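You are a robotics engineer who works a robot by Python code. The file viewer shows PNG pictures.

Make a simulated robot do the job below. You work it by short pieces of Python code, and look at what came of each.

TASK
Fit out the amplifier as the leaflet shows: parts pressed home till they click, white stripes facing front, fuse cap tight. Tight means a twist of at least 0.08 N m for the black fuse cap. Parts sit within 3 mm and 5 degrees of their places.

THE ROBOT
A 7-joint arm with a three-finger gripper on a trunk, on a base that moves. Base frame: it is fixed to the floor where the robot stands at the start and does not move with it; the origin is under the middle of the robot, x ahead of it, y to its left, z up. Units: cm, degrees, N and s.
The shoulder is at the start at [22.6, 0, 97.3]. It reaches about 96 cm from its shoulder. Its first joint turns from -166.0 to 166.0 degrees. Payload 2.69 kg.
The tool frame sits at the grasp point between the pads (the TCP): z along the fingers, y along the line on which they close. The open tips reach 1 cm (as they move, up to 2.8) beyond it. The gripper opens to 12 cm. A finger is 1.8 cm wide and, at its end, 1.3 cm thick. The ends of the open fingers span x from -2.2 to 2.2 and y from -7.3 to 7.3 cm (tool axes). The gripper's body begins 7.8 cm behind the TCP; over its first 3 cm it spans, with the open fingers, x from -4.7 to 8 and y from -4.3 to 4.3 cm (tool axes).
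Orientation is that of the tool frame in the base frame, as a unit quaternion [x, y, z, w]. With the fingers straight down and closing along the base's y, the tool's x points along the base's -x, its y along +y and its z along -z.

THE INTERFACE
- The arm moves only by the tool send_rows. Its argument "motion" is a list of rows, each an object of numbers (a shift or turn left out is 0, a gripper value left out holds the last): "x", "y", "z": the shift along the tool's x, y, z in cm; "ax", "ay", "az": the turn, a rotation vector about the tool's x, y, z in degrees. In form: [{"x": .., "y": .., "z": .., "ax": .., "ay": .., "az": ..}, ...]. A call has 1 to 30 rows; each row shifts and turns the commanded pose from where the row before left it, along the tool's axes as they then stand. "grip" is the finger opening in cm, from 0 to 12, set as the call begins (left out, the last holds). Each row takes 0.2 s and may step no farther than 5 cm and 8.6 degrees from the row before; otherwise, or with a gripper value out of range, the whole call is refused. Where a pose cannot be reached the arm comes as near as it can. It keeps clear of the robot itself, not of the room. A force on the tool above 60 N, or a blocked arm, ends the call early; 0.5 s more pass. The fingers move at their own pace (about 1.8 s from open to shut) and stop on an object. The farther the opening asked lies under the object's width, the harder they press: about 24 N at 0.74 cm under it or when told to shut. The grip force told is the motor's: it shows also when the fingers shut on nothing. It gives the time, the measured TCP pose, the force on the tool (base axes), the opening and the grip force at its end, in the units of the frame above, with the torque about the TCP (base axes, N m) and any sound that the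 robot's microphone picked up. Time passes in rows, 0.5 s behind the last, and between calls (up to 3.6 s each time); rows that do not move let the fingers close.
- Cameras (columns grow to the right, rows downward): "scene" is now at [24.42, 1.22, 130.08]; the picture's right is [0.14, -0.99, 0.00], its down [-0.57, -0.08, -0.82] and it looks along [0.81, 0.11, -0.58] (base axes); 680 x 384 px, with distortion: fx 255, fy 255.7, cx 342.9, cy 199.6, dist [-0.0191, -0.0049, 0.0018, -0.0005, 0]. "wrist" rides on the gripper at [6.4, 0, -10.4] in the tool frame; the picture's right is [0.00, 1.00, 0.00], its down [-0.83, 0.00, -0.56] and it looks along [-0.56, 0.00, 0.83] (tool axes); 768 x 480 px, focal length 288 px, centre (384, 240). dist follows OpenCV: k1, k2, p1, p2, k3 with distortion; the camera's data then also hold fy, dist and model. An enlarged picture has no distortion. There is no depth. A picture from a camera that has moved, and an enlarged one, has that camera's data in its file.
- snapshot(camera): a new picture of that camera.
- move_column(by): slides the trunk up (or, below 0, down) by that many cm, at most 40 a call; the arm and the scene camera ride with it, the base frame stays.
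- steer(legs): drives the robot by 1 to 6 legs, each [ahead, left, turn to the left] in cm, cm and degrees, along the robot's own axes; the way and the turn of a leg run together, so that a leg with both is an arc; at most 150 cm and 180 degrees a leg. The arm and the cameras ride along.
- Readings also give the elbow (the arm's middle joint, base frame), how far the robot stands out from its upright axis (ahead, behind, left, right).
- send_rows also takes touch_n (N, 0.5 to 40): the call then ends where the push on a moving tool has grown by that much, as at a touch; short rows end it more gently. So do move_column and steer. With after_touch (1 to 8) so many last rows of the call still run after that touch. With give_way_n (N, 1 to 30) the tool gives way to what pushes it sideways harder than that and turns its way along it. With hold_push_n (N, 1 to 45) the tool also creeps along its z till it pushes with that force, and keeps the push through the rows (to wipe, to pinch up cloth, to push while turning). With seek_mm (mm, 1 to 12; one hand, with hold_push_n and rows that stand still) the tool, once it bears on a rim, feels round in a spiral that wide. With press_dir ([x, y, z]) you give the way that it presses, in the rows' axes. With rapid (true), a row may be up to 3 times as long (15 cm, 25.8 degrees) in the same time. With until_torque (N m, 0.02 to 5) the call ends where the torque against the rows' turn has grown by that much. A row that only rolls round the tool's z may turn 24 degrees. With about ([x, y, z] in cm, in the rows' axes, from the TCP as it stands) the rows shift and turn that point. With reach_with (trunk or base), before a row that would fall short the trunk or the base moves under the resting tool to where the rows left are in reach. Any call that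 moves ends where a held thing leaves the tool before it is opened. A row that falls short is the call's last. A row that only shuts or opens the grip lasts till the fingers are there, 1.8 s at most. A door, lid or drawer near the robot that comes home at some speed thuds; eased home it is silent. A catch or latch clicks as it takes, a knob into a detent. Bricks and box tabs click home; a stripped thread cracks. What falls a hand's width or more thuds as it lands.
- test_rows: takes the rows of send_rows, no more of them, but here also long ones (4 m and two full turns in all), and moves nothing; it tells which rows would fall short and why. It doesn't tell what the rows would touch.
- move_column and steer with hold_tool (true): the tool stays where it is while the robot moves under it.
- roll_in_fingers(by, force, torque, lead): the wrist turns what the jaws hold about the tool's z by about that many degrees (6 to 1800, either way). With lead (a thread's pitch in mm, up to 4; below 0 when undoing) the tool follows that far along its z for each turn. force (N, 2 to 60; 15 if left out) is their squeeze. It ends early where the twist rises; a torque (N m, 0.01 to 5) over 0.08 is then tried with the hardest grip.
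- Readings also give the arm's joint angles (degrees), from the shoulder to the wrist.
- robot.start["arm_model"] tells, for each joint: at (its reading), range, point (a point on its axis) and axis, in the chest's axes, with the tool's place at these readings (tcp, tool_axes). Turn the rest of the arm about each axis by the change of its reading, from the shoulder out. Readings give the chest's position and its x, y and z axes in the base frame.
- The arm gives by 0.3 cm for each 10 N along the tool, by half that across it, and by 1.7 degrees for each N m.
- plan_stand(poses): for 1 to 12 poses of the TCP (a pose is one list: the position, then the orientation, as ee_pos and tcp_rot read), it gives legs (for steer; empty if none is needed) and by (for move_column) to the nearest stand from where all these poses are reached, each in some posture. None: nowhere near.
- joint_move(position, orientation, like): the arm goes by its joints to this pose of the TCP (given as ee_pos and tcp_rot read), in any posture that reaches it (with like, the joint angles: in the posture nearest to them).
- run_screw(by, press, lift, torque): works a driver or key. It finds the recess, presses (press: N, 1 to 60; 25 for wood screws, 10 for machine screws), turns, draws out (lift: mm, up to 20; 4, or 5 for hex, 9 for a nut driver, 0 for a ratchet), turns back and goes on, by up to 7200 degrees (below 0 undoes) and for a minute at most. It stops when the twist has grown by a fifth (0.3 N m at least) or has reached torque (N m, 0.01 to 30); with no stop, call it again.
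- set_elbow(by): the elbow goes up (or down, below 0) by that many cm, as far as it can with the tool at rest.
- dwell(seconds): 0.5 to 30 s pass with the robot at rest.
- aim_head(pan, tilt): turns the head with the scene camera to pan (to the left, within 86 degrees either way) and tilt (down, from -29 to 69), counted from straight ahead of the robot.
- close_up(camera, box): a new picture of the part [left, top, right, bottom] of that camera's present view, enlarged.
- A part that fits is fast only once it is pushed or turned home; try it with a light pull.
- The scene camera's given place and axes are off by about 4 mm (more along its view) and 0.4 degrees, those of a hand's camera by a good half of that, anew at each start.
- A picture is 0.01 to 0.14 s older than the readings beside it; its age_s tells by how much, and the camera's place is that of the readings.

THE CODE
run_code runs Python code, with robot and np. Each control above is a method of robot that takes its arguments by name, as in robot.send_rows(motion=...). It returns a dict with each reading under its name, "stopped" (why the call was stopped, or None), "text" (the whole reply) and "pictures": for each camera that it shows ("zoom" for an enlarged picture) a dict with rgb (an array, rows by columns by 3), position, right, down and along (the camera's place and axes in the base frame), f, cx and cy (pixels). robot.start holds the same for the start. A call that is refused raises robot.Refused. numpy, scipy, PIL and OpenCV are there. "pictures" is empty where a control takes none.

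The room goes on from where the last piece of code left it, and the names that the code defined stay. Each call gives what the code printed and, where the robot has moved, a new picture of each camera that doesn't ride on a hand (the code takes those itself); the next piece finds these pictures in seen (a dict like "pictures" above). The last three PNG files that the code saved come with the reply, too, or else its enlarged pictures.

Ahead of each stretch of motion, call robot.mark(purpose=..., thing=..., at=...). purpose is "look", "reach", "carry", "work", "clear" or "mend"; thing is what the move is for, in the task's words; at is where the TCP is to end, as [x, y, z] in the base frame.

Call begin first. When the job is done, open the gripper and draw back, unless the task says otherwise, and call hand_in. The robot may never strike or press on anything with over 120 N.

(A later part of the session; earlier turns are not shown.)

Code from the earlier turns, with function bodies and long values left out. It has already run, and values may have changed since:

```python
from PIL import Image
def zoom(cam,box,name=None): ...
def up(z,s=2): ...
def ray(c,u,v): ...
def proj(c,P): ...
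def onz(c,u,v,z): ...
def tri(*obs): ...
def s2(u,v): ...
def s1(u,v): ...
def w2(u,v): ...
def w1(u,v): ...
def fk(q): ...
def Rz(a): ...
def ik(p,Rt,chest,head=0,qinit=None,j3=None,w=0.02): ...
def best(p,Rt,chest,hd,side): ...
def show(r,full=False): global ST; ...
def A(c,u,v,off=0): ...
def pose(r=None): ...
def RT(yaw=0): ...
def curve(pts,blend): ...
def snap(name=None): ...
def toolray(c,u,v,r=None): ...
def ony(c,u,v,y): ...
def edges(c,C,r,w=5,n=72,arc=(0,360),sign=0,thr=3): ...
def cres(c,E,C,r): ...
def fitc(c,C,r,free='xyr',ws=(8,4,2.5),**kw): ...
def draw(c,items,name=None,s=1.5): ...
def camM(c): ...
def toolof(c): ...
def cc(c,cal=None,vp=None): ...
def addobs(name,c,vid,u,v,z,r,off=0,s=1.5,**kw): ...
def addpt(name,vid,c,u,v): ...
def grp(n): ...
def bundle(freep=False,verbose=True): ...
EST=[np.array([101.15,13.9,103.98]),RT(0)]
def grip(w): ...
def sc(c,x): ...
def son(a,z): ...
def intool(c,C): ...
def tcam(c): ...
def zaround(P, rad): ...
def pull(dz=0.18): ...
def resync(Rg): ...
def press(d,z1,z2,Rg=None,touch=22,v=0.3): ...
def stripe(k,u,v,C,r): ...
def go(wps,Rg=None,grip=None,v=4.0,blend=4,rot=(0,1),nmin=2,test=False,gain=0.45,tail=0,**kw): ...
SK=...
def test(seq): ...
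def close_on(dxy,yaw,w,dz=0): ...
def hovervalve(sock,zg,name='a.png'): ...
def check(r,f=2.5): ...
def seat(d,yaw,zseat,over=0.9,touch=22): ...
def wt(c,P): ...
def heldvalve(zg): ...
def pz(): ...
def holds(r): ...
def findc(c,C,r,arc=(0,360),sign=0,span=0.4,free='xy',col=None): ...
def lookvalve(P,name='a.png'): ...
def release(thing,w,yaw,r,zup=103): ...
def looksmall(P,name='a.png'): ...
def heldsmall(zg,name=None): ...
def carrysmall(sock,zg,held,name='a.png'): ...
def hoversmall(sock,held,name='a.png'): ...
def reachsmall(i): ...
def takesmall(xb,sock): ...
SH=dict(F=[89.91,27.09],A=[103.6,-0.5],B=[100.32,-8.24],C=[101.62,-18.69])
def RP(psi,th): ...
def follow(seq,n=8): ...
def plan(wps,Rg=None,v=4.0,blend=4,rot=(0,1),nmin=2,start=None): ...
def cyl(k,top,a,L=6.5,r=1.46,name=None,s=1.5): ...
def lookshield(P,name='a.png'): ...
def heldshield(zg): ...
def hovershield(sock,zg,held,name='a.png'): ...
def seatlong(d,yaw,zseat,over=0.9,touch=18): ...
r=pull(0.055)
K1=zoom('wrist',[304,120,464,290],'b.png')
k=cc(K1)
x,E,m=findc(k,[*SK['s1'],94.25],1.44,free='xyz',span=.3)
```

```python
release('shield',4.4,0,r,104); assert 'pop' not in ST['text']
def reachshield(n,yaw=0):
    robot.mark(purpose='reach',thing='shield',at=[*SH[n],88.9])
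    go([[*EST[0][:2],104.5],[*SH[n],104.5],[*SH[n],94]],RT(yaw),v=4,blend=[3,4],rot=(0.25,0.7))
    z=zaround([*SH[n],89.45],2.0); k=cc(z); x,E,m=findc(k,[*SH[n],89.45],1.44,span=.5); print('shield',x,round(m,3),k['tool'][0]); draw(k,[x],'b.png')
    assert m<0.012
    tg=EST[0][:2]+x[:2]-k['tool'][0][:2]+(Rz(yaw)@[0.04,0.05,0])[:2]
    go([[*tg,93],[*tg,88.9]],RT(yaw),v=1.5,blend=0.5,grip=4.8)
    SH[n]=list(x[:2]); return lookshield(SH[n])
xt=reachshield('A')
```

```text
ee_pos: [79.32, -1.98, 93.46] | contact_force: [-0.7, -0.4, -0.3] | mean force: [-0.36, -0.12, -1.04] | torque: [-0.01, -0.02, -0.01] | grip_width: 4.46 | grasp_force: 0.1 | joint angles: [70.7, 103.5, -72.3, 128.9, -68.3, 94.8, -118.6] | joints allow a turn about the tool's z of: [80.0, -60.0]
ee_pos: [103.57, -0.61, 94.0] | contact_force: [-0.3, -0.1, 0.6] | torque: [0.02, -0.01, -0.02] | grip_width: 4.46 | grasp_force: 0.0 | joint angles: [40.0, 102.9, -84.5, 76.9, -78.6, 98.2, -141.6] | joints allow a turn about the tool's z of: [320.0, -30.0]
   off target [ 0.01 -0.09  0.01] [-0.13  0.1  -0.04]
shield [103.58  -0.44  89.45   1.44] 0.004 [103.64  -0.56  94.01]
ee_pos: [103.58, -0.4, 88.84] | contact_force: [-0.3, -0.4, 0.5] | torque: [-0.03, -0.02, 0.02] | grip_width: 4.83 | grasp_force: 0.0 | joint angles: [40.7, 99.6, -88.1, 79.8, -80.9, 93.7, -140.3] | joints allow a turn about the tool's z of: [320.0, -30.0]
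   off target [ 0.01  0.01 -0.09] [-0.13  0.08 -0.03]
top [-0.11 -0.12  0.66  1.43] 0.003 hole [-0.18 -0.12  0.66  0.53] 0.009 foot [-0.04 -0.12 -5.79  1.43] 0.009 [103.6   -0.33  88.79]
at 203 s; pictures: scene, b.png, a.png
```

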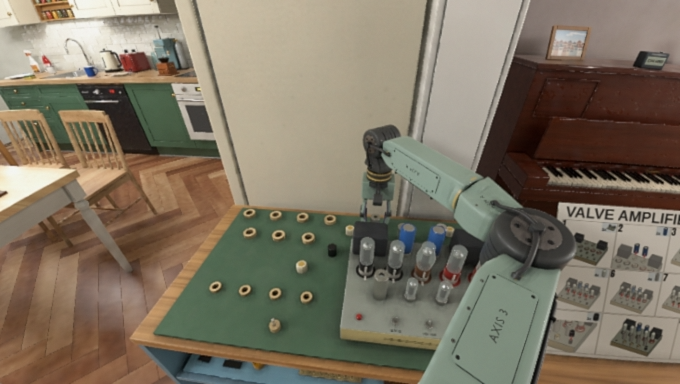

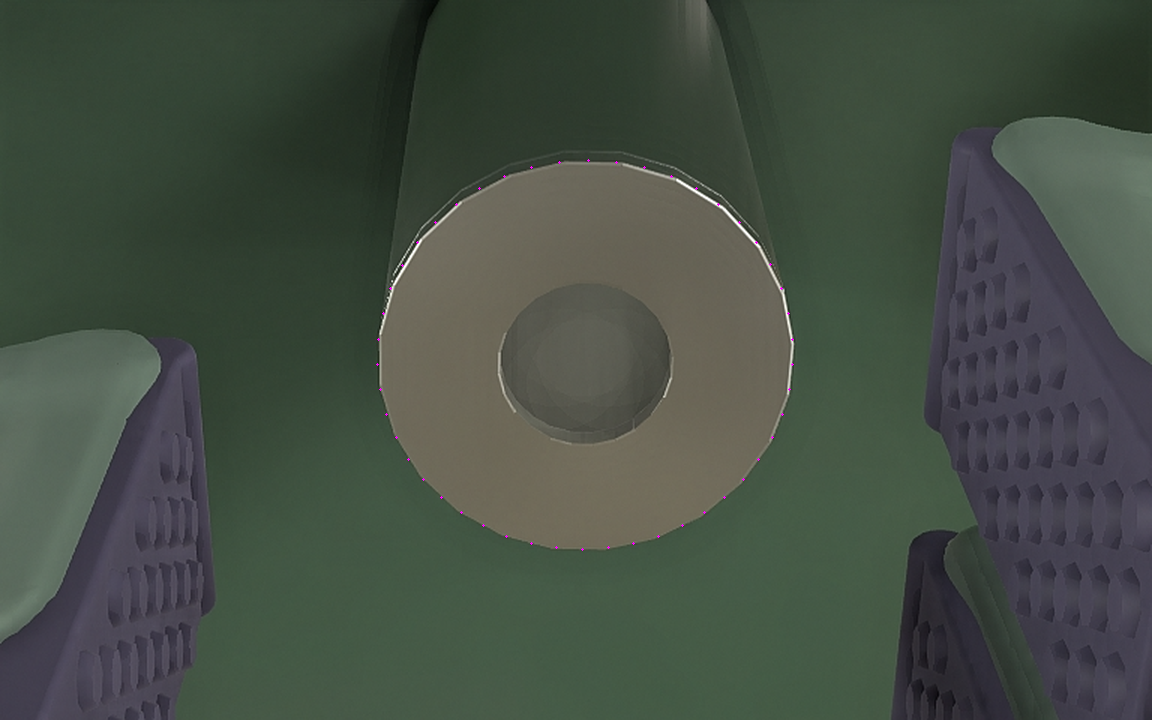

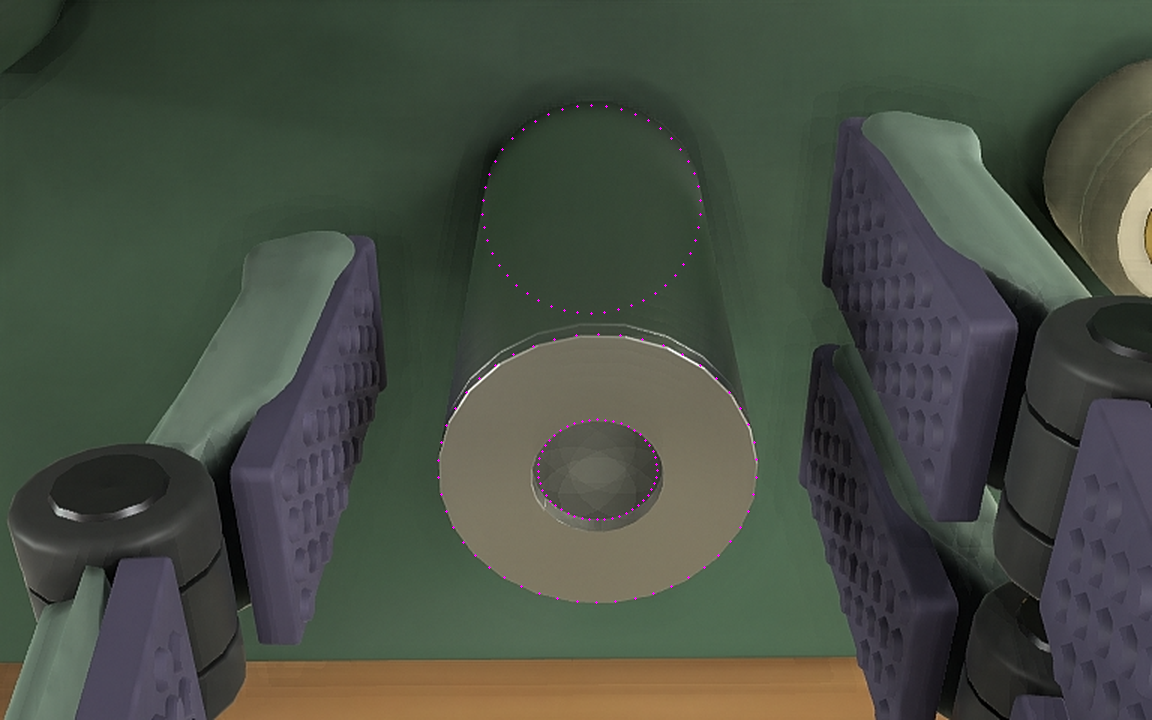

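```python
def takeshield(sock,yaw=0):
    grip(1.6); assert 2.6<ST['grip_width']<3.0
    zg=pz(); xt,xb=heldshield(zg); held=(xt[:2]+xb[:2])/2+[-0.04,0]
    robot.mark(purpose='carry',thing='shield',at=[*SK[sock],zg+4.8])
    hx=np.array(SK[sock])-held
    go([[*EST[0][:2],107.3],[*hx,107.3],[*hx,zg+12.3]],RT(0),v=4,blend=[4,2.5],rot=(0.25,0.7))
    return zg,xt,held,hovershield(sock,zg,held)
zg,xt,held,d=takeshield('s2')
```

```text
ee_pos: [103.58, -0.4, 88.84] | contact_force: [-0.4, -0.1, -0.1] | mean force: [0.04, -0.01, -0.08] | torque: [0.0, -0.02, 0.0] | grip_width: 2.72 | grasp_force: 23.6 | joint angles: [40.7, 99.6, -88.1, 79.8, -80.9, 93.6, -140.3] | joints allow a turn about the tool's z of: [320.0, -30.0]
held top [-0.05  0.01  0.65  1.44] 0.004 foot [-0.01 -0.   -5.81  1.43] 0.005
ee_pos: [79.19, -8.34, 101.05] | contact_force: [0.5, -0.2, -0.2] | torque: [0.03, 0.03, 0.01] | grip_width: 2.72 | grasp_force: 24.1 | joint angles: [79.0, 107.2, -63.7, 120.8, -61.2, 102.2, -130.8] | joints allow a turn about the tool's z of: [30.0, -40.0]
   off target [-0.16  0.06 -0.07] [ 0.09  0.01 -0.08]
rim [79.3  -8.5  88.87  1.14] 0.003 mouth [-0.08  0.01 -5.81  1.43] 0.003 | tool [ 79.29  -8.49 101.04] | move [ 0.08 -0.01]
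at 209 s; pictures: scene, a.png
```

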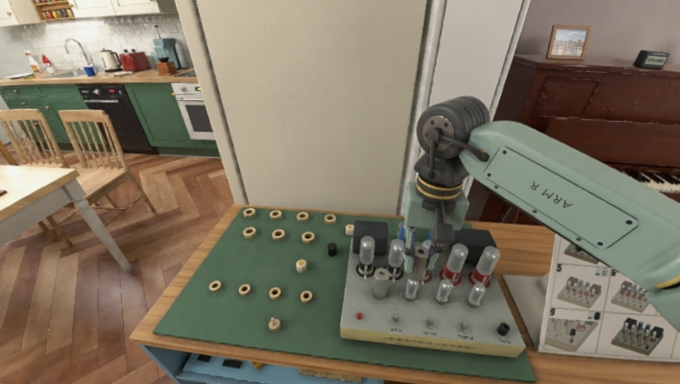

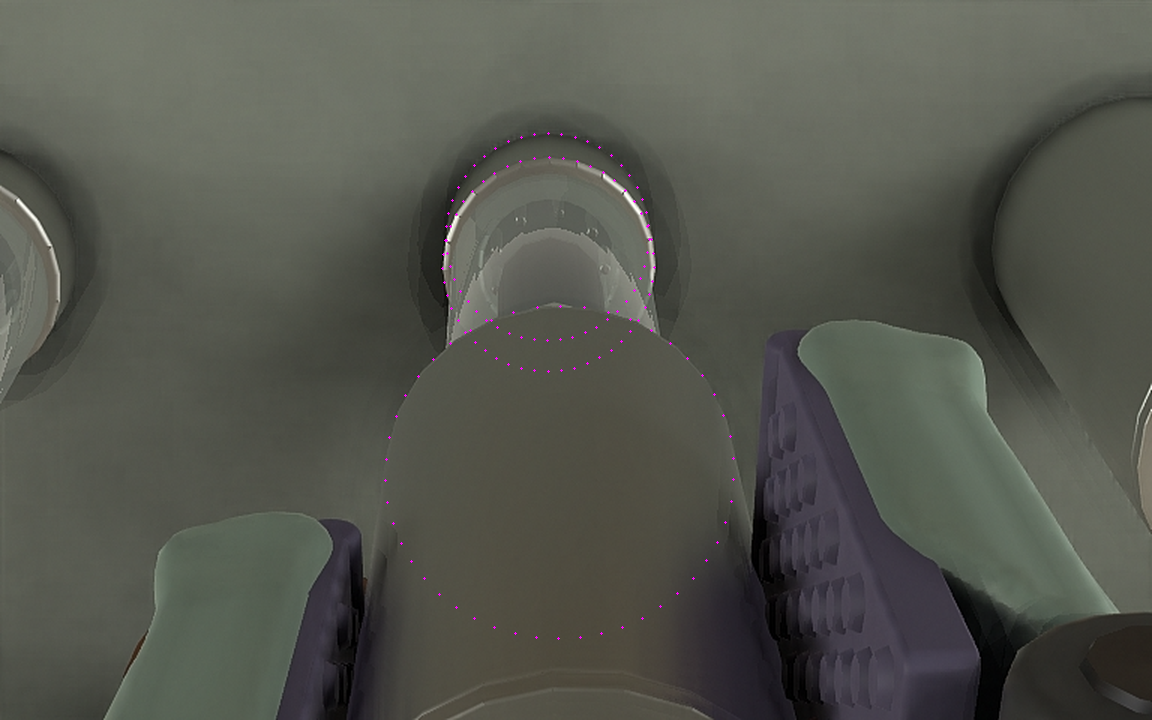

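```python
def check(r,f=1.6):
    F=r['contact_force'][2]
    r=pull(float(np.clip((F+f)*0.03,0.05,1.0)))
    for _ in range(3):
        if r['mean force'][2]<-1.2 or 'pop' in r['text']: break
        r=pull(float(np.clip((r['mean force'][2]+f)*0.025,0.03,0.3)))
    return r
def holds(r): return 'mean force' in r and r['mean force'][2]<-1.2 and 'pop' not in r['text']
def shieldtop(sock):
    K1=zoom('wrist',[304,120,464,290],'b.png'); k=cc(K1); x,E,m=findc(k,[*SK[sock],94.3],1.44,free='xyz',span=.3); print('top',x,round(m,3),k['tool'][0])
robot.mark(purpose='work',thing='shield',at=[*SK['s2'],zg+4.8])
r=seatlong(d,0,zg+4.8,over=1.1,touch=12); shieldtop('s2')
```

```text
ee_pos: [79.33, -8.51, 93.89] | contact_force: [-3.2, -0.6, 0.9] | torque: [-0.02, -0.01, 0.0] | grip_width: 2.72 | grasp_force: 23.2 | joint angles: [79.4, 101.8, -71.5, 126.7, -69.2, 97.3, -129.3] | joints allow a turn about the tool's z of: [70.0, -40.0] | heard: snap | stopped in row 20: the force on the tool changed by as much as was asked; the commanded pose now lies on the row's line, as far along as the tool got
   z over seat 0.28
ee_pos: [79.33, -8.51, 93.89] | contact_force: [-2.4, -0.2, 0.5] | mean force: [-3.0, -0.98, 0.39] | torque: [-0.02, 0.05, -0.02] | grip_width: 2.72 | grasp_force: 24.4 | joint angles: [79.4, 101.8, -71.6, 126.7, -69.2, 97.3, -129.3] | joints allow a turn about the tool's z of: [70.0, -40.0]
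ee_pos: [79.33, -8.51, 93.89] | contact_force: [-2.5, -1.3, -1.9] | mean force: [-2.53, -0.7, -1.65] | torque: [-0.02, 0.03, 0.0] | grip_width: 2.72 | grasp_force: 24.1 | joint angles: [79.4, 101.8, -71.5, 126.7, -69.2, 97.3, -129.3] | joints allow a turn about the tool's z of: [70.0, -40.0]
top [79.28 -8.48 94.44  1.44] 0.006 [79.28 -8.51 93.86]
at 215 s; pictures: scene, b.png
```

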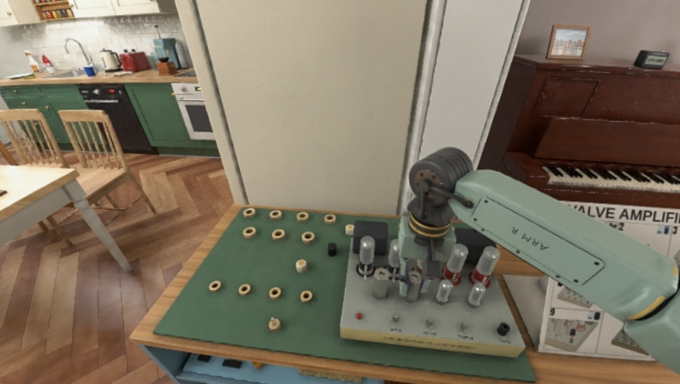

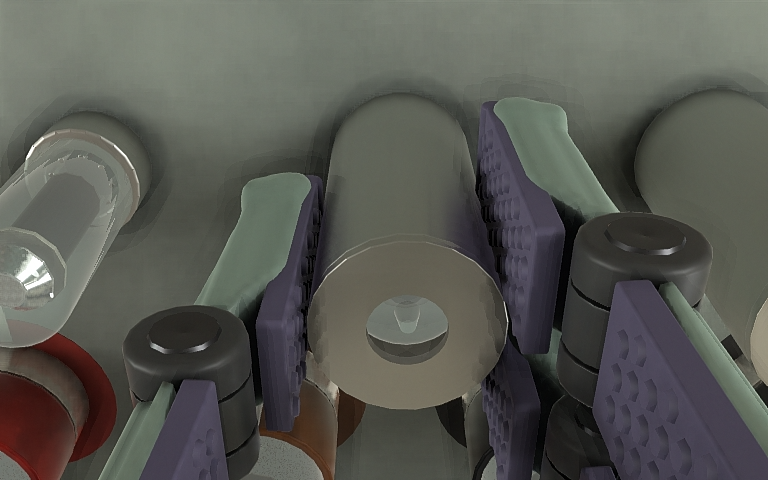

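```python
release('shield',4.4,0,r,104); assert 'pop' not in ST['text']
def reachshield(n,yaw=0):
    robot.mark(purpose='reach',thing='shield',at=[*SH[n],89])
    go([[*EST[0][:2],104.5],[*SH[n],104.5],[*SH[n],94]],RT(yaw),v=4,blend=[3,4],rot=(0.25,0.7))
    z=zaround([*SH[n],89.45],2.0); k=cc(z); x,E,m=findc(k,[*SH[n],89.45],1.44,span=.5); print('shield',x,round(m,3),k['tool'][0])
    assert m<0.012
    tg=EST[0][:2]+x[:2]-k['tool'][0][:2]+(Rz(yaw)@[0.0,0.0,0])[:2]
    go([[*tg,93],[*tg,89.0]],RT(yaw),v=1.5,blend=0.5)
    SH[n]=list(x[:2]); return lookshield(SH[n])
xt=reachshield('B')
```

```text
ee_pos: [79.42, -8.39, 94.0] | contact_force: [-0.3, 0.6, -0.4] | mean force: [-0.32, -0.09, -0.49] | torque: [0.03, -0.01, 0.02] | grip_width: 4.44 | grasp_force: 0.1 | joint angles: [79.3, 101.8, -71.4, 126.6, -69.3, 97.2, -129.4] | joints allow a turn about the tool's z of: [70.0, -40.0]
ee_pos: [100.24, -8.36, 93.94] | contact_force: [0.0, 0.0, -0.5] | torque: [-0.01, 0.0, 0.0] | grip_width: 4.44 | grasp_force: 0.1 | joint angles: [51.7, 102.5, -82.5, 84.1, -78.1, 98.4, -145.8] | joints allow a turn about the tool's z of: [320.0, -20.0]
   off target [-0.06 -0.03 -0.14] [ 0.17 -0.1  -0.03]
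shield [100.08  -8.09  89.45   1.44] 0.005 [100.28  -8.17  93.79]
ee_pos: [100.23, -8.24, 88.93] | contact_force: [-0.4, -0.5, 0.4] | torque: [0.01, 0.03, 0.0] | grip_width: 4.44 | grasp_force: 0.0 | joint angles: [52.7, 99.0, -85.6, 87.2, -81.2, 94.7, -144.6] | joints allow a turn about the tool's z of: [320.0, -20.0]
   off target [ 0.1  -0.08 -0.02] [ 0.08 -0.06 -0.05]
top [0.08 0.07 0.42 1.44] 0.004 hole [0.08 0.12 0.42 0.56] 0.008 foot [ 0.02  0.05 -6.03  1.43] 0.004 [100.16  -8.26  89.03]
at 221 s; pictures: scene, a.png
```

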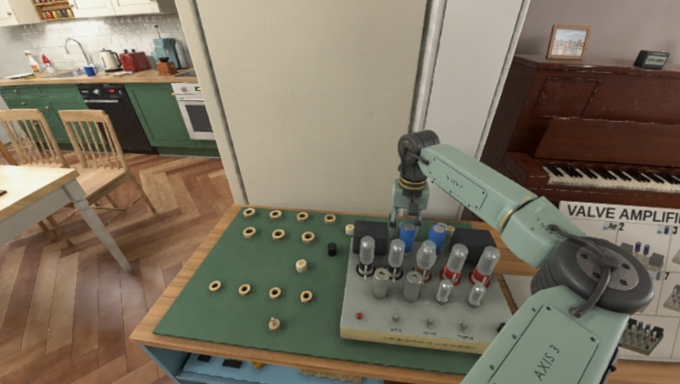

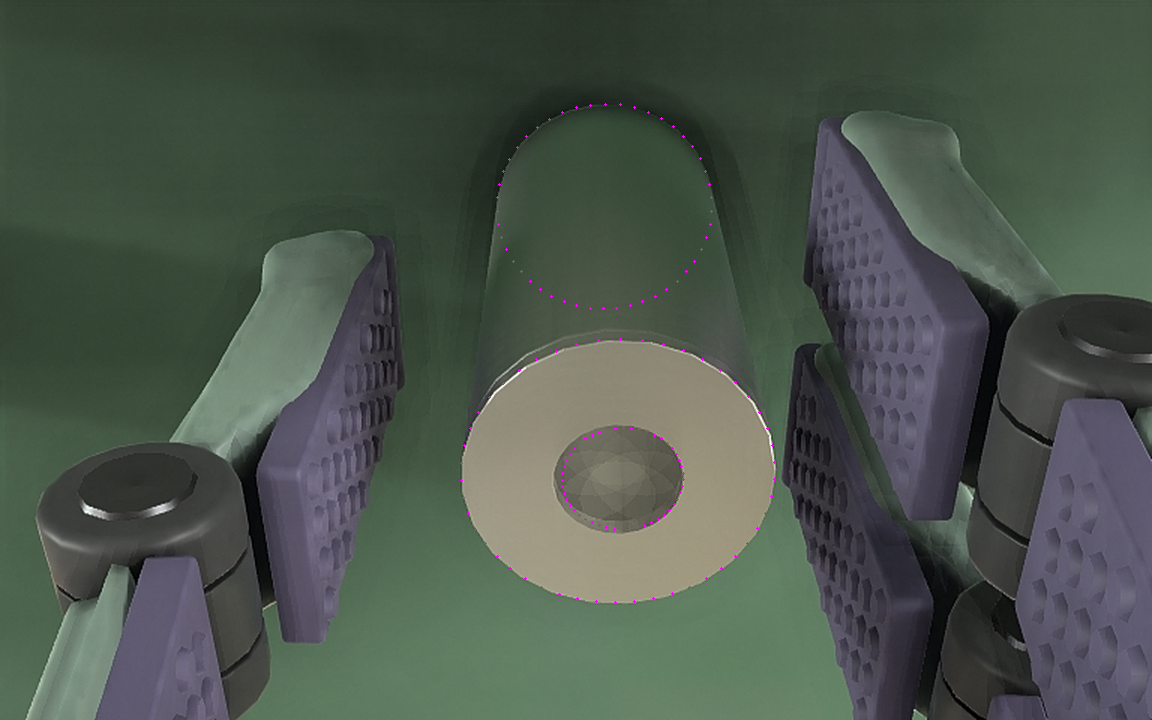

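```python
print(ST['elbow'])
c=snap('w.png')
z=zaround([*SH['C'],89.45],2.0); print(findc(cc(z),[*SH['C'],89.45],1.44,span=.5)[0::2])
zg,xt,held,d=takeshield('s3')
```

```text
[68.8, -26.17, 108.9]
(array([101.44, -18.65,  89.45,   1.44]), 0.004470525387506141)
ee_pos: [100.23, -8.24, 88.92] | contact_force: [0.4, 0.0, -0.6] | mean force: [0.14, 0.24, -0.24] | torque: [-0.02, -0.02, -0.02] | grip_width: 2.84 | grasp_force: 23.8 | joint angles: [52.7, 99.0, -85.6, 87.2, -81.2, 94.7, -144.6] | joints allow a turn about the tool's z of: [320.0, -20.0]
held top [ 0.07 -0.06  0.47  1.44] 0.004 foot [ 0.01 -0.08 -5.97  1.43] 0.004
ee_pos: [79.4, -14.7, 101.25] | contact_force: [-0.3, -0.9, -0.5] | torque: [0.0, -0.02, -0.01] | grip_width: 2.84 | grasp_force: 23.7 | joint angles: [86.0, 107.6, -65.3, 116.9, -62.6, 102.7, -142.0] | joints allow a turn about the tool's z of: [20.0, -30.0]
   off target [0.05 0.09 0.  ] [-0.08  0.06 -0.06]
rim [ 79.42 -14.79  88.87   1.14] 0.002 mouth [ 0.02 -0.06 -5.97  1.43] 0.003 | tool [ 79.5  -14.73 101.3 ] | move [-0.07  0.01]
at 226 s; pictures: scene, w.png, a.png
```

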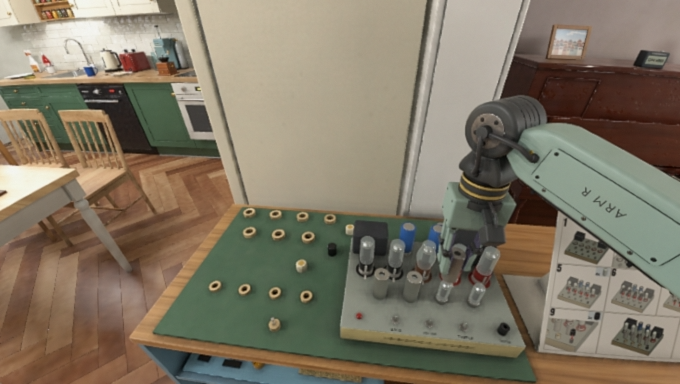

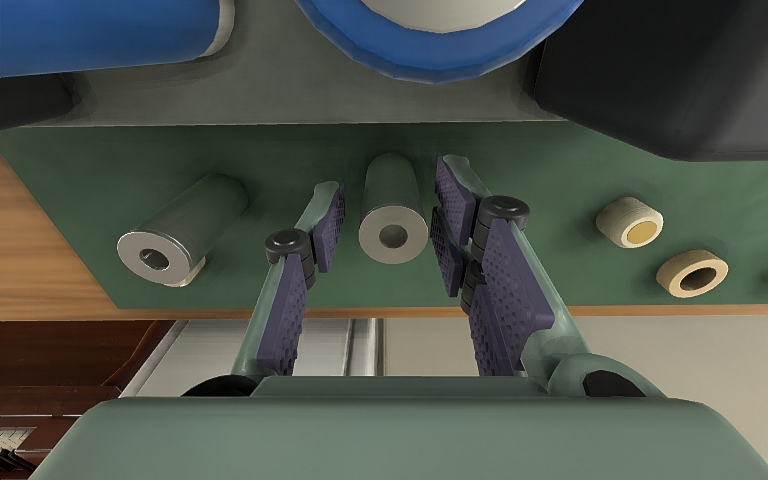

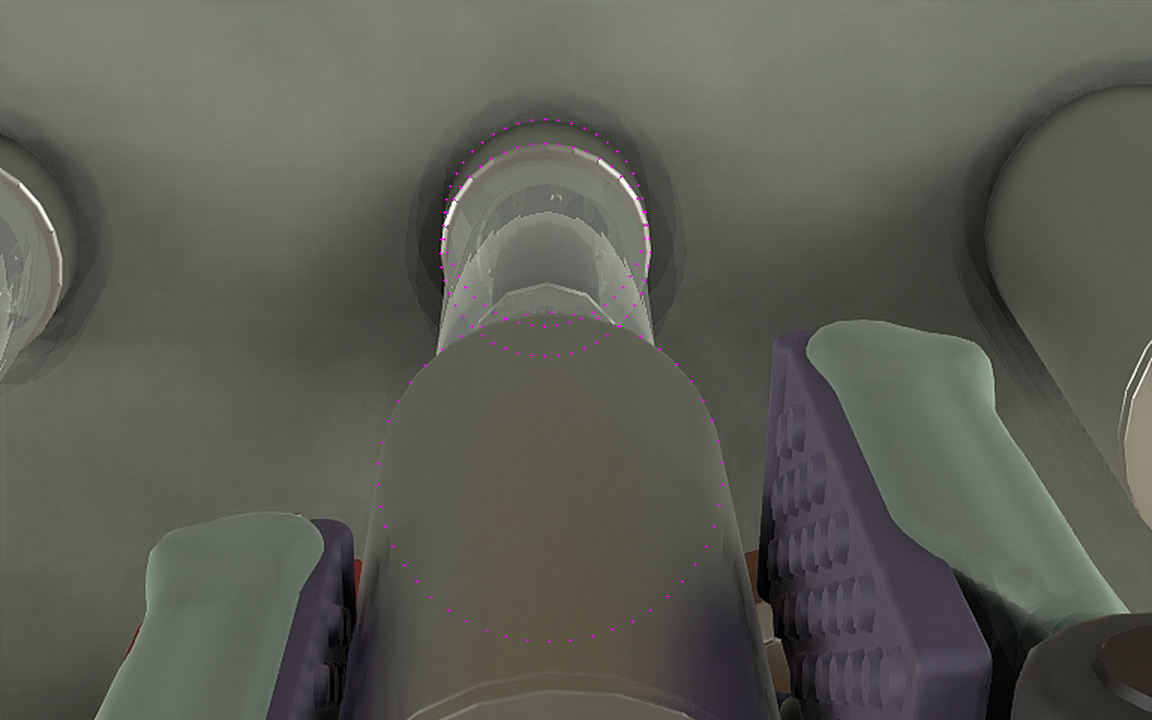

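```python
robot.mark(purpose='work',thing='shield',at=[*SK['s3'],zg+4.9])
r=seatlong(d+[-0.03,0],0,zg+4.9,over=1.0,touch=12); shieldtop('s3')
SH['C']=[101.5,-18.65]
chest=np.array(ST['chest position']); LF=np.array([[73.9,-33.9,82.5],[88.6,-33.6,108.65]])
for p,yaw in [((101.5,-18.65,89),-8),((101.5,-18.65,104.5),-8),((106.25,-22.95,86),-15),((106.25,-22.95,103),-15),((90,-20,104),-5)]:
    for j3 in (-75,-90):
        q,e,pts=ik(p,RT(yaw),chest,0,qinit=[50,100,j3,70,-80,95,-150],j3=j3,w=.05)
        L=LF[0]+np.linspace(0,1,30)[:,None]*(LF[1]-LF[0]); arm=np.vstack([pts[1]+np.linspace(0,1,20)[:,None]*(pts[3]-pts[1]),pts[3]+np.linspace(0,1,20)[:,None]*(pts[5]-pts[3])])
        print(p,q.round(0),round(e,2),pts[3].round(0),'axis to leaflet edge',np.linalg.norm(L[:,None]-arm[None],axis=2).min().round(1))
```

```text
ee_pos: [79.22, -14.85, 94.04] | contact_force: [0.1, 0.8, 1.0] | torque: [-0.02, -0.02, -0.03] | grip_width: 2.84 | grasp_force: 23.8 | joint angles: [87.1, 102.3, -73.0, 123.4, -70.3, 97.0, -140.5] | joints allow a turn about the tool's z of: [70.0, -30.0] | heard: snap | stopped in row 21: the force on the tool changed by as much as was asked; the commanded pose now lies on the row's line, as far along as the tool got
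   z over seat 0.17
ee_pos: [79.22, -14.85, 94.04] | contact_force: [0.5, -0.6, 0.7] | mean force: [0.38, -0.25, 0.04] | torque: [0.05, -0.02, 0.01] | grip_width: 2.84 | grasp_force: 23.6 | joint angles: [87.1, 102.3, -73.0, 123.4, -70.3, 97.0, -140.5] | joints allow a turn about the tool's z of: [70.0, -30.0]
ee_pos: [79.23, -14.86, 94.04] | contact_force: [-0.6, 3.3, -2.2] | mean force: [-0.45, 2.28, -2.52] | torque: [0.08, 0.01, 0.02] | grip_width: 2.84 | grasp_force: 23.7 | joint angles: [87.1, 102.2, -73.0, 123.4, -70.2, 97.1, -140.6] | joints allow a turn about the tool's z of: [70.0, -30.0]
top [ 79.34 -14.76  94.4    1.44] 0.005 [ 79.29 -14.7   93.92]
(101.5, -18.65, 89) [  56.   89.  -75.   77.  -94.  104. -151.] 0.0 [ 68. -28. 104.] axis to leaflet edge 10.9
(101.5, -18.65, 89) [  57.  101.  -90.   77.  -79.   92. -152.] 0.0 [ 67. -28. 110.] axis to leaflet edge 11.6
(101.5, -18.65, 104.5) [  52.  107.  -75.   64.  -80.  111. -156.] 0.0 [ 68. -25. 115.] axis to leaflet edge 17.6
(101.5, -18.65, 104.5) [  53.  117.  -90.   64.  -66.  101. -159.] 0.0 [ 67. -24. 120.] axis to leaflet edge 20.1
(106.25, -22.95, 86) [  49.   88.  -75.   59. -100.  102. -156.] 0.0 [ 71. -25. 103.] axis to leaflet edge 9.6
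(106.25, -22.95, 86) [  50.   96.  -90.   59.  -85.   93. -156.] 0.0 [ 70. -25. 107.] axis to leaflet edge 9.5
(106.25, -22.95, 103) [  42.  105.  -75.   42.  -91.  111. -163.] 0.0 [ 73. -20. 114.] axis to leaflet edge 16.0
(106.25, -22.95, 103) [  43.  111.  -90.   42.  -76.  105. -164.] 0.0 [ 72. -20. 116.] axis to leaflet edge 17.2
(90, -20, 104) [  74.  113.  -75.   92.  -66.  103. -152.] 0.0 [ 57. -31. 118.] axis to leaflet edge 20.9
(90, -20, 104) [  77.  124.  -85.   92.  -56.   93. -158.] 0.02 [ 55. -28. 124.] axis to leaflet edge 22.4
at 232 s; pictures: scene, b.png
```

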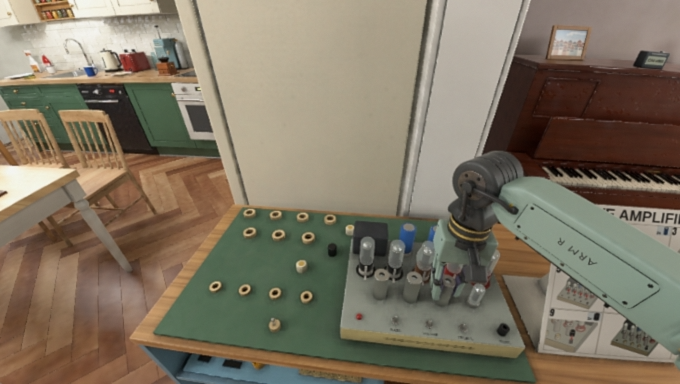

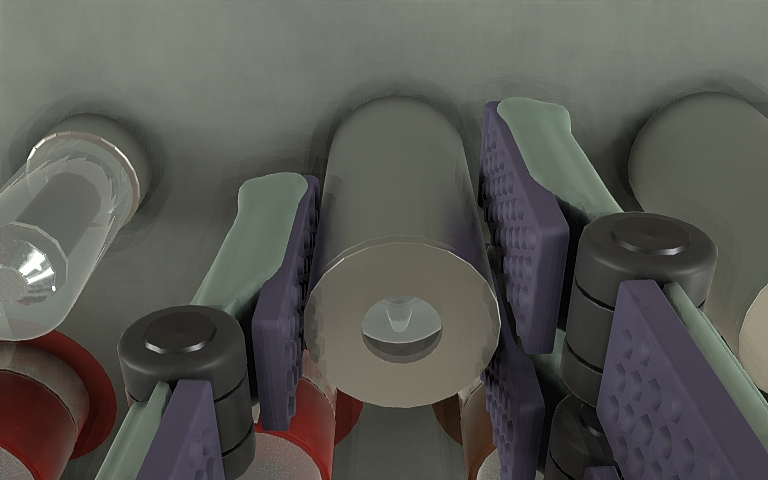

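```python
release('shield',4.4,0,r,104); assert 'pop' not in ST['text']
xt=reachshield('C',-8); print(ST['elbow'])
c=snap('w.png')
KN=dict(F=[87.69,17.61],B=[102.97,6.72],R=[106.26,-22.95])
z=zaround([*KN['R'],84.95],1.6); print(findc(cc(z),[*KN['R'],84.95],0.8,span=.5)[0::2]); Image.fromarray(z['rgb']).save('b.png')
```

```text
ee_pos: [79.19, -14.82, 94.26] | contact_force: [-1.1, 0.2, -0.3] | mean force: [-0.28, 0.94, -0.81] | torque: [0.01, -0.01, -0.02] | grip_width: 4.46 | grasp_force: 0.1 | joint angles: [87.2, 102.3, -72.9, 123.2, -70.2, 97.2, -140.8] | joints allow a turn about the tool's z of: [70.0, -30.0]
ee_pos: [101.53, -18.55, 93.94] | contact_force: [0.5, -0.5, 0.7] | torque: [0.02, 0.0, 0.01] | grip_width: 4.46 | grasp_force: 0.0 | joint angles: [56.3, 102.8, -85.1, 74.7, -78.9, 97.9, -152.4] | joints allow a turn about the tool's z of: [330.0, -20.0]
   off target [ 0.08  0.05 -0.09] [-0.06 -0.2   0.12]
shield [101.46 -18.73  89.45   1.44] 0.001 [101.62 -18.65  93.87]
ee_pos: [101.21, -18.68, 88.96] | contact_force: [0.6, -0.2, 0.0] | torque: [0.0, -0.01, 0.0] | grip_width: 4.46 | grasp_force: 0.0 | joint angles: [57.5, 99.2, -87.7, 77.9, -81.6, 94.0, -151.3] | joints allow a turn about the tool's z of: [330.0, -20.0]
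   off target [-0.09  0.1  -0.05] [ 0.01 -0.13  0.14]
top [0.02 0.02 0.51 1.43] 0.004 hole [-0.05  0.02  0.51  0.53] 0.009 foot [ 0.03 -0.03 -5.93  1.43] 0.01 [101.37 -18.54  88.93]
[66.52, -28.1, 109.38]
(array([106.13, -22.71,  84.95,   0.8 ]), 0.005693387023556595)
at 238 s; pictures: scene, a.png, w.png, b.png
```

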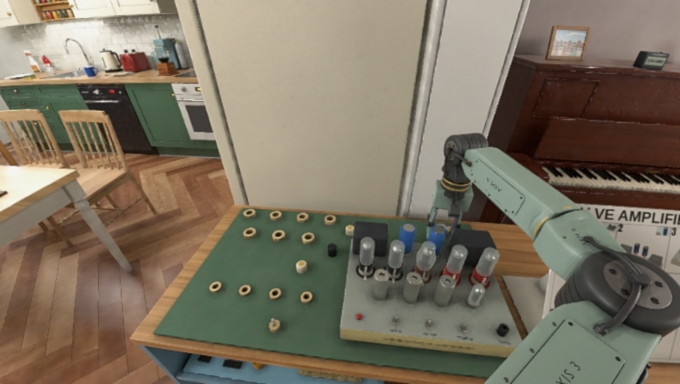

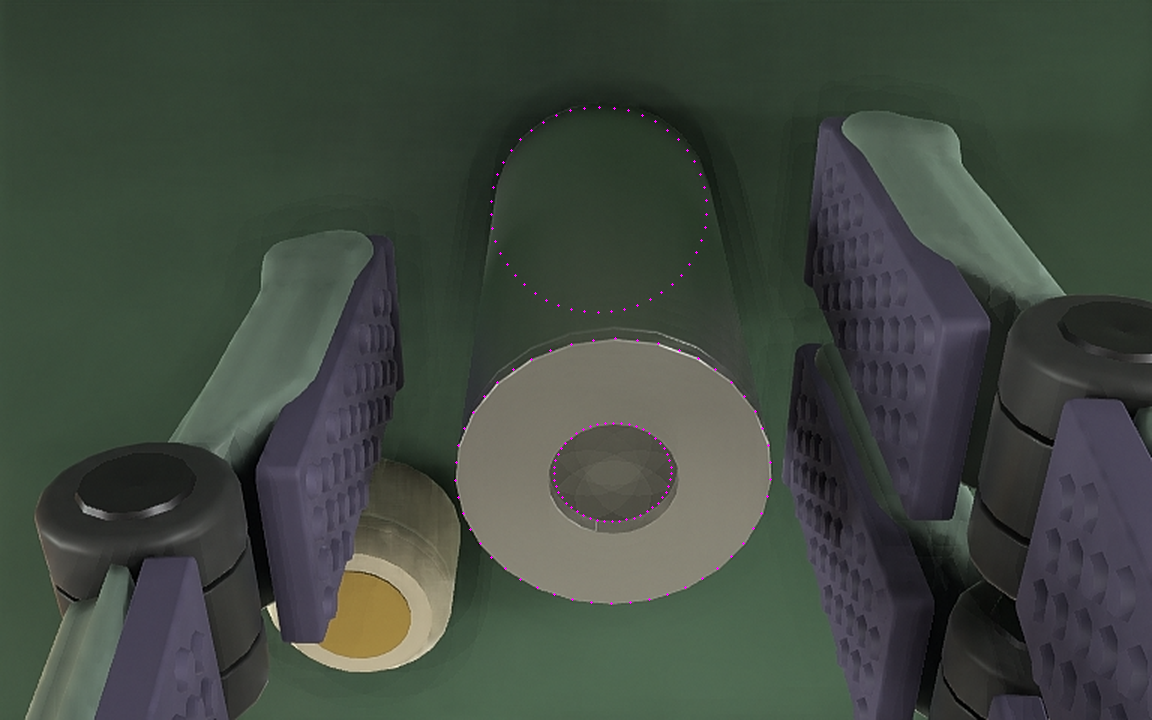

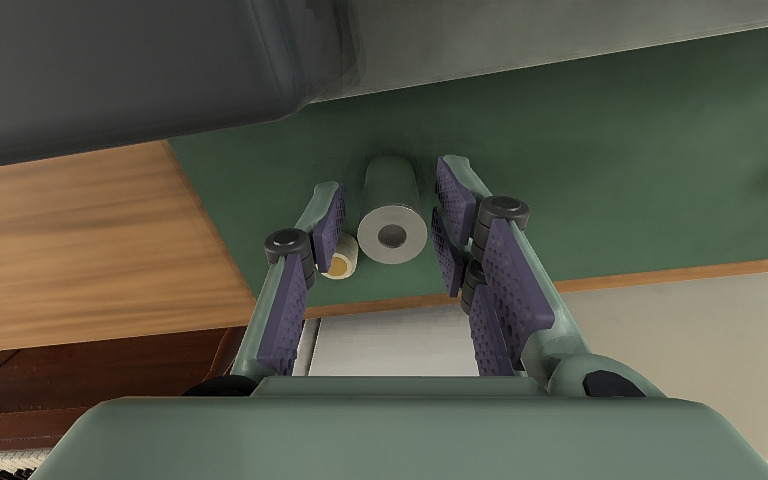

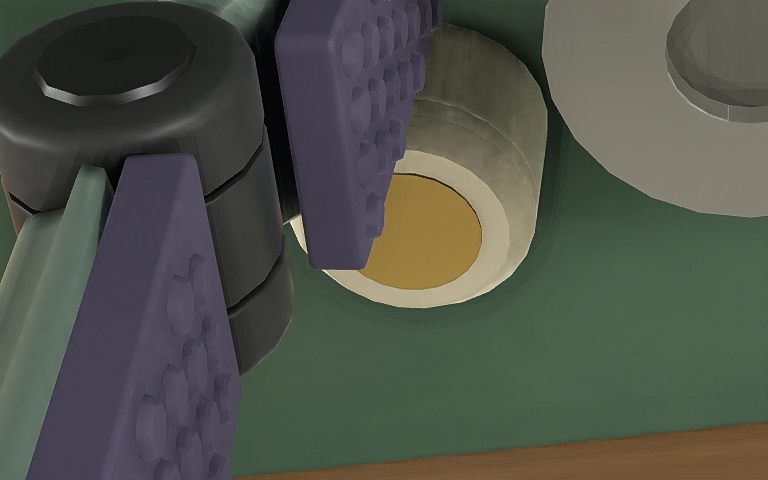

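```python
KN['R']=[106.15,-22.8]
zg,xt,held,d=takeshield('s4')
```

```text
ee_pos: [101.2, -18.69, 88.97] | contact_force: [0.5, 0.6, -0.7] | mean force: [-0.07, 0.28, 0.18] | torque: [0.0, -0.01, 0.01] | grip_width: 2.81 | grasp_force: 24.3 | joint angles: [57.4, 99.2, -87.8, 77.5, -81.5, 94.3, -151.4] | joints allow a turn about the tool's z of: [330.0, -20.0]
held top [ 0.02 -0.02  0.57  1.44] 0.004 foot [ 0.06 -0.04 -5.9   1.43] 0.01
ee_pos: [79.63, -21.01, 101.29] | contact_force: [-0.2, -0.4, 0.0] | torque: [0.02, 0.02, -0.02] | grip_width: 2.81 | grasp_force: 24.1 | joint angles: [90.1, 105.3, -66.8, 111.8, -66.4, 104.8, -151.9] | joints allow a turn about the tool's z of: [40.0, -20.0]
   off target [0.1  0.23 0.08] [ 0.13  0.11 -0.05]
rim [ 79.33 -21.15  88.87   1.14] 0.002 mouth [ 0.02  0.01 -5.9   1.43] 0.003 | tool [ 79.52 -21.02 101.28] | move [-0.19 -0.11]
at 243 s; pictures: scene, a.png
```

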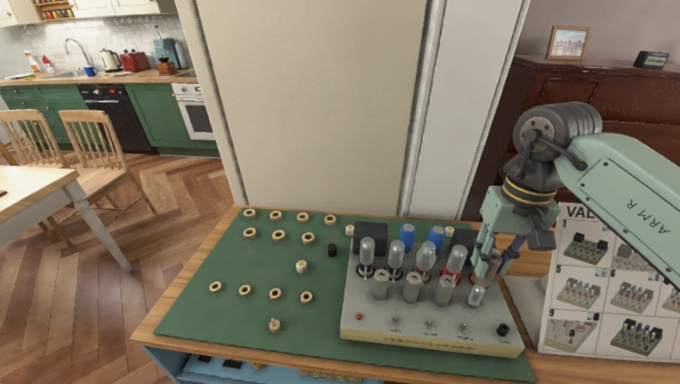

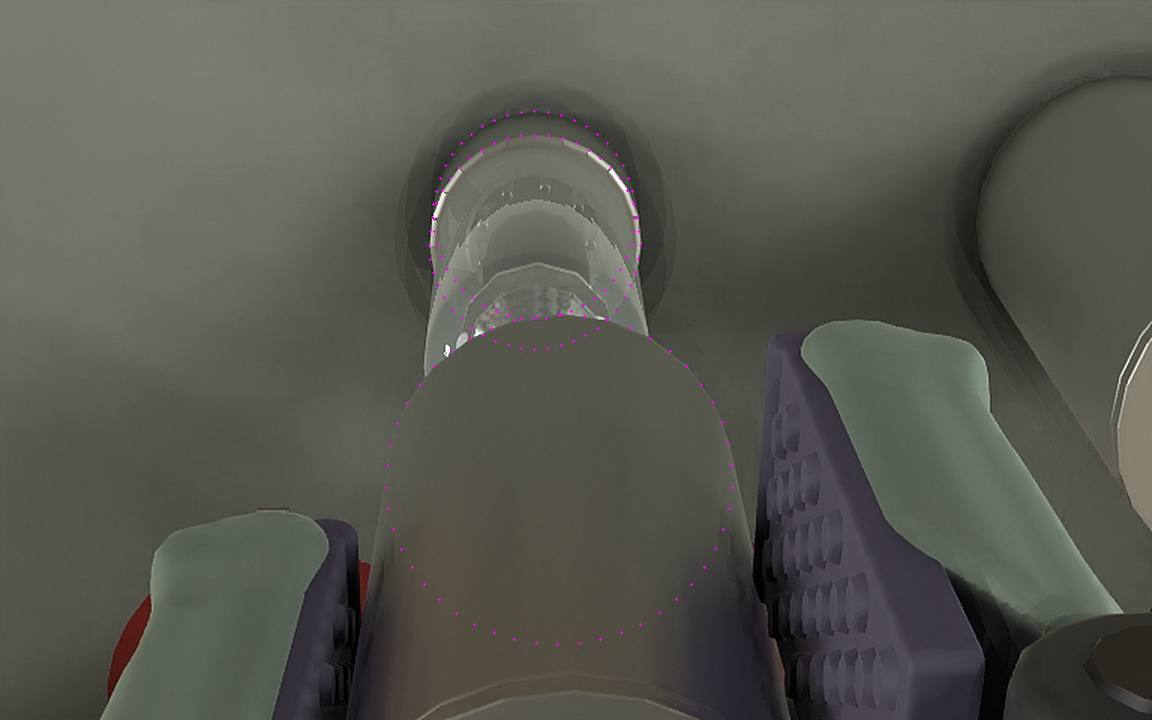

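```python
robot.mark(purpose='work',thing='shield',at=[*SK['s4'],zg+4.9])
r=seatlong([-0.21,-0.13],0,zg+4.9,over=1.0,touch=12); shieldtop('s4')
release('shield',4.2,0,r,104); assert 'pop' not in ST['text']
c=snap('w.png')
N1=zaround([73.7,-18.1,88.3],1.4); N2=zaround([73.9,-25.3,88.9],1.7); N3=zaround([73.6,-11.7,88.3],1.4); N4=zaround([73.5,-5.3,88.3],1.4)
Image.fromarray(np.vstack([np.hstack([N1['rgb'],N2['rgb']]),np.hstack([N3['rgb'],N4['rgb']])])).save('a.png')
```

```text
ee_pos: [79.4, -21.25, 93.86] | contact_force: [-0.7, 0.9, 0.2] | torque: [0.03, -0.05, -0.02] | grip_width: 2.77 | grasp_force: 23.4 | joint angles: [91.9, 100.3, -73.7, 117.8, -72.9, 99.2, -151.1] | joints allow a turn about the tool's z of: [90.0, -20.0] | heard: snap | stopped in row 22: the force on the tool changed by as much as was asked; the commanded pose now lies on the row's line, as far along as the tool got
   z over seat 0.06
ee_pos: [79.4, -21.26, 93.86] | contact_force: [-0.3, 3.2, -0.1] | mean force: [0.37, 2.77, 0.25] | torque: [0.04, -0.03, -0.01] | grip_width: 2.77 | grasp_force: 23.3 | joint angles: [91.9, 100.3, -73.7, 117.7, -72.9, 99.2, -151.2] | joints allow a turn about the tool's z of: [90.0, -20.0]
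ee_pos: [79.4, -21.26, 93.86] | contact_force: [0.4, 2.0, 0.3] | mean force: [-0.09, 2.51, 0.21] | torque: [0.04, -0.01, 0.05] | grip_width: 2.77 | grasp_force: 24.2 | joint angles: [91.8, 100.3, -73.7, 117.7, -72.9, 99.2, -151.2] | joints allow a turn about the tool's z of: [90.0, -20.0]
ee_pos: [79.41, -21.26, 93.86] | contact_force: [-0.8, 2.6, -2.2] | mean force: [-0.33, 3.06, -2.11] | torque: [0.01, 0.0, -0.01] | grip_width: 2.77 | grasp_force: 23.9 | joint angles: [91.8, 100.3, -73.7, 117.7, -72.9, 99.3, -151.2] | joints allow a turn about the tool's z of: [90.0, -20.0]
top [ 79.32 -21.25  94.41   1.44] 0.004 [ 79.3  -21.26  93.84]
ee_pos: [79.41, -21.31, 94.09] | contact_force: [1.1, -0.3, 0.4] | mean force: [-0.06, 1.16, -0.85] | torque: [0.01, 0.02, 0.0] | grip_width: 4.18 | grasp_force: 0.0 | joint angles: [91.8, 100.5, -73.7, 117.8, -73.1, 99.4, -151.2] | joints allow a turn about the tool's z of: [90.0, -20.0]
at 252 s; pictures: scene, b.png, w.png, a.png
```

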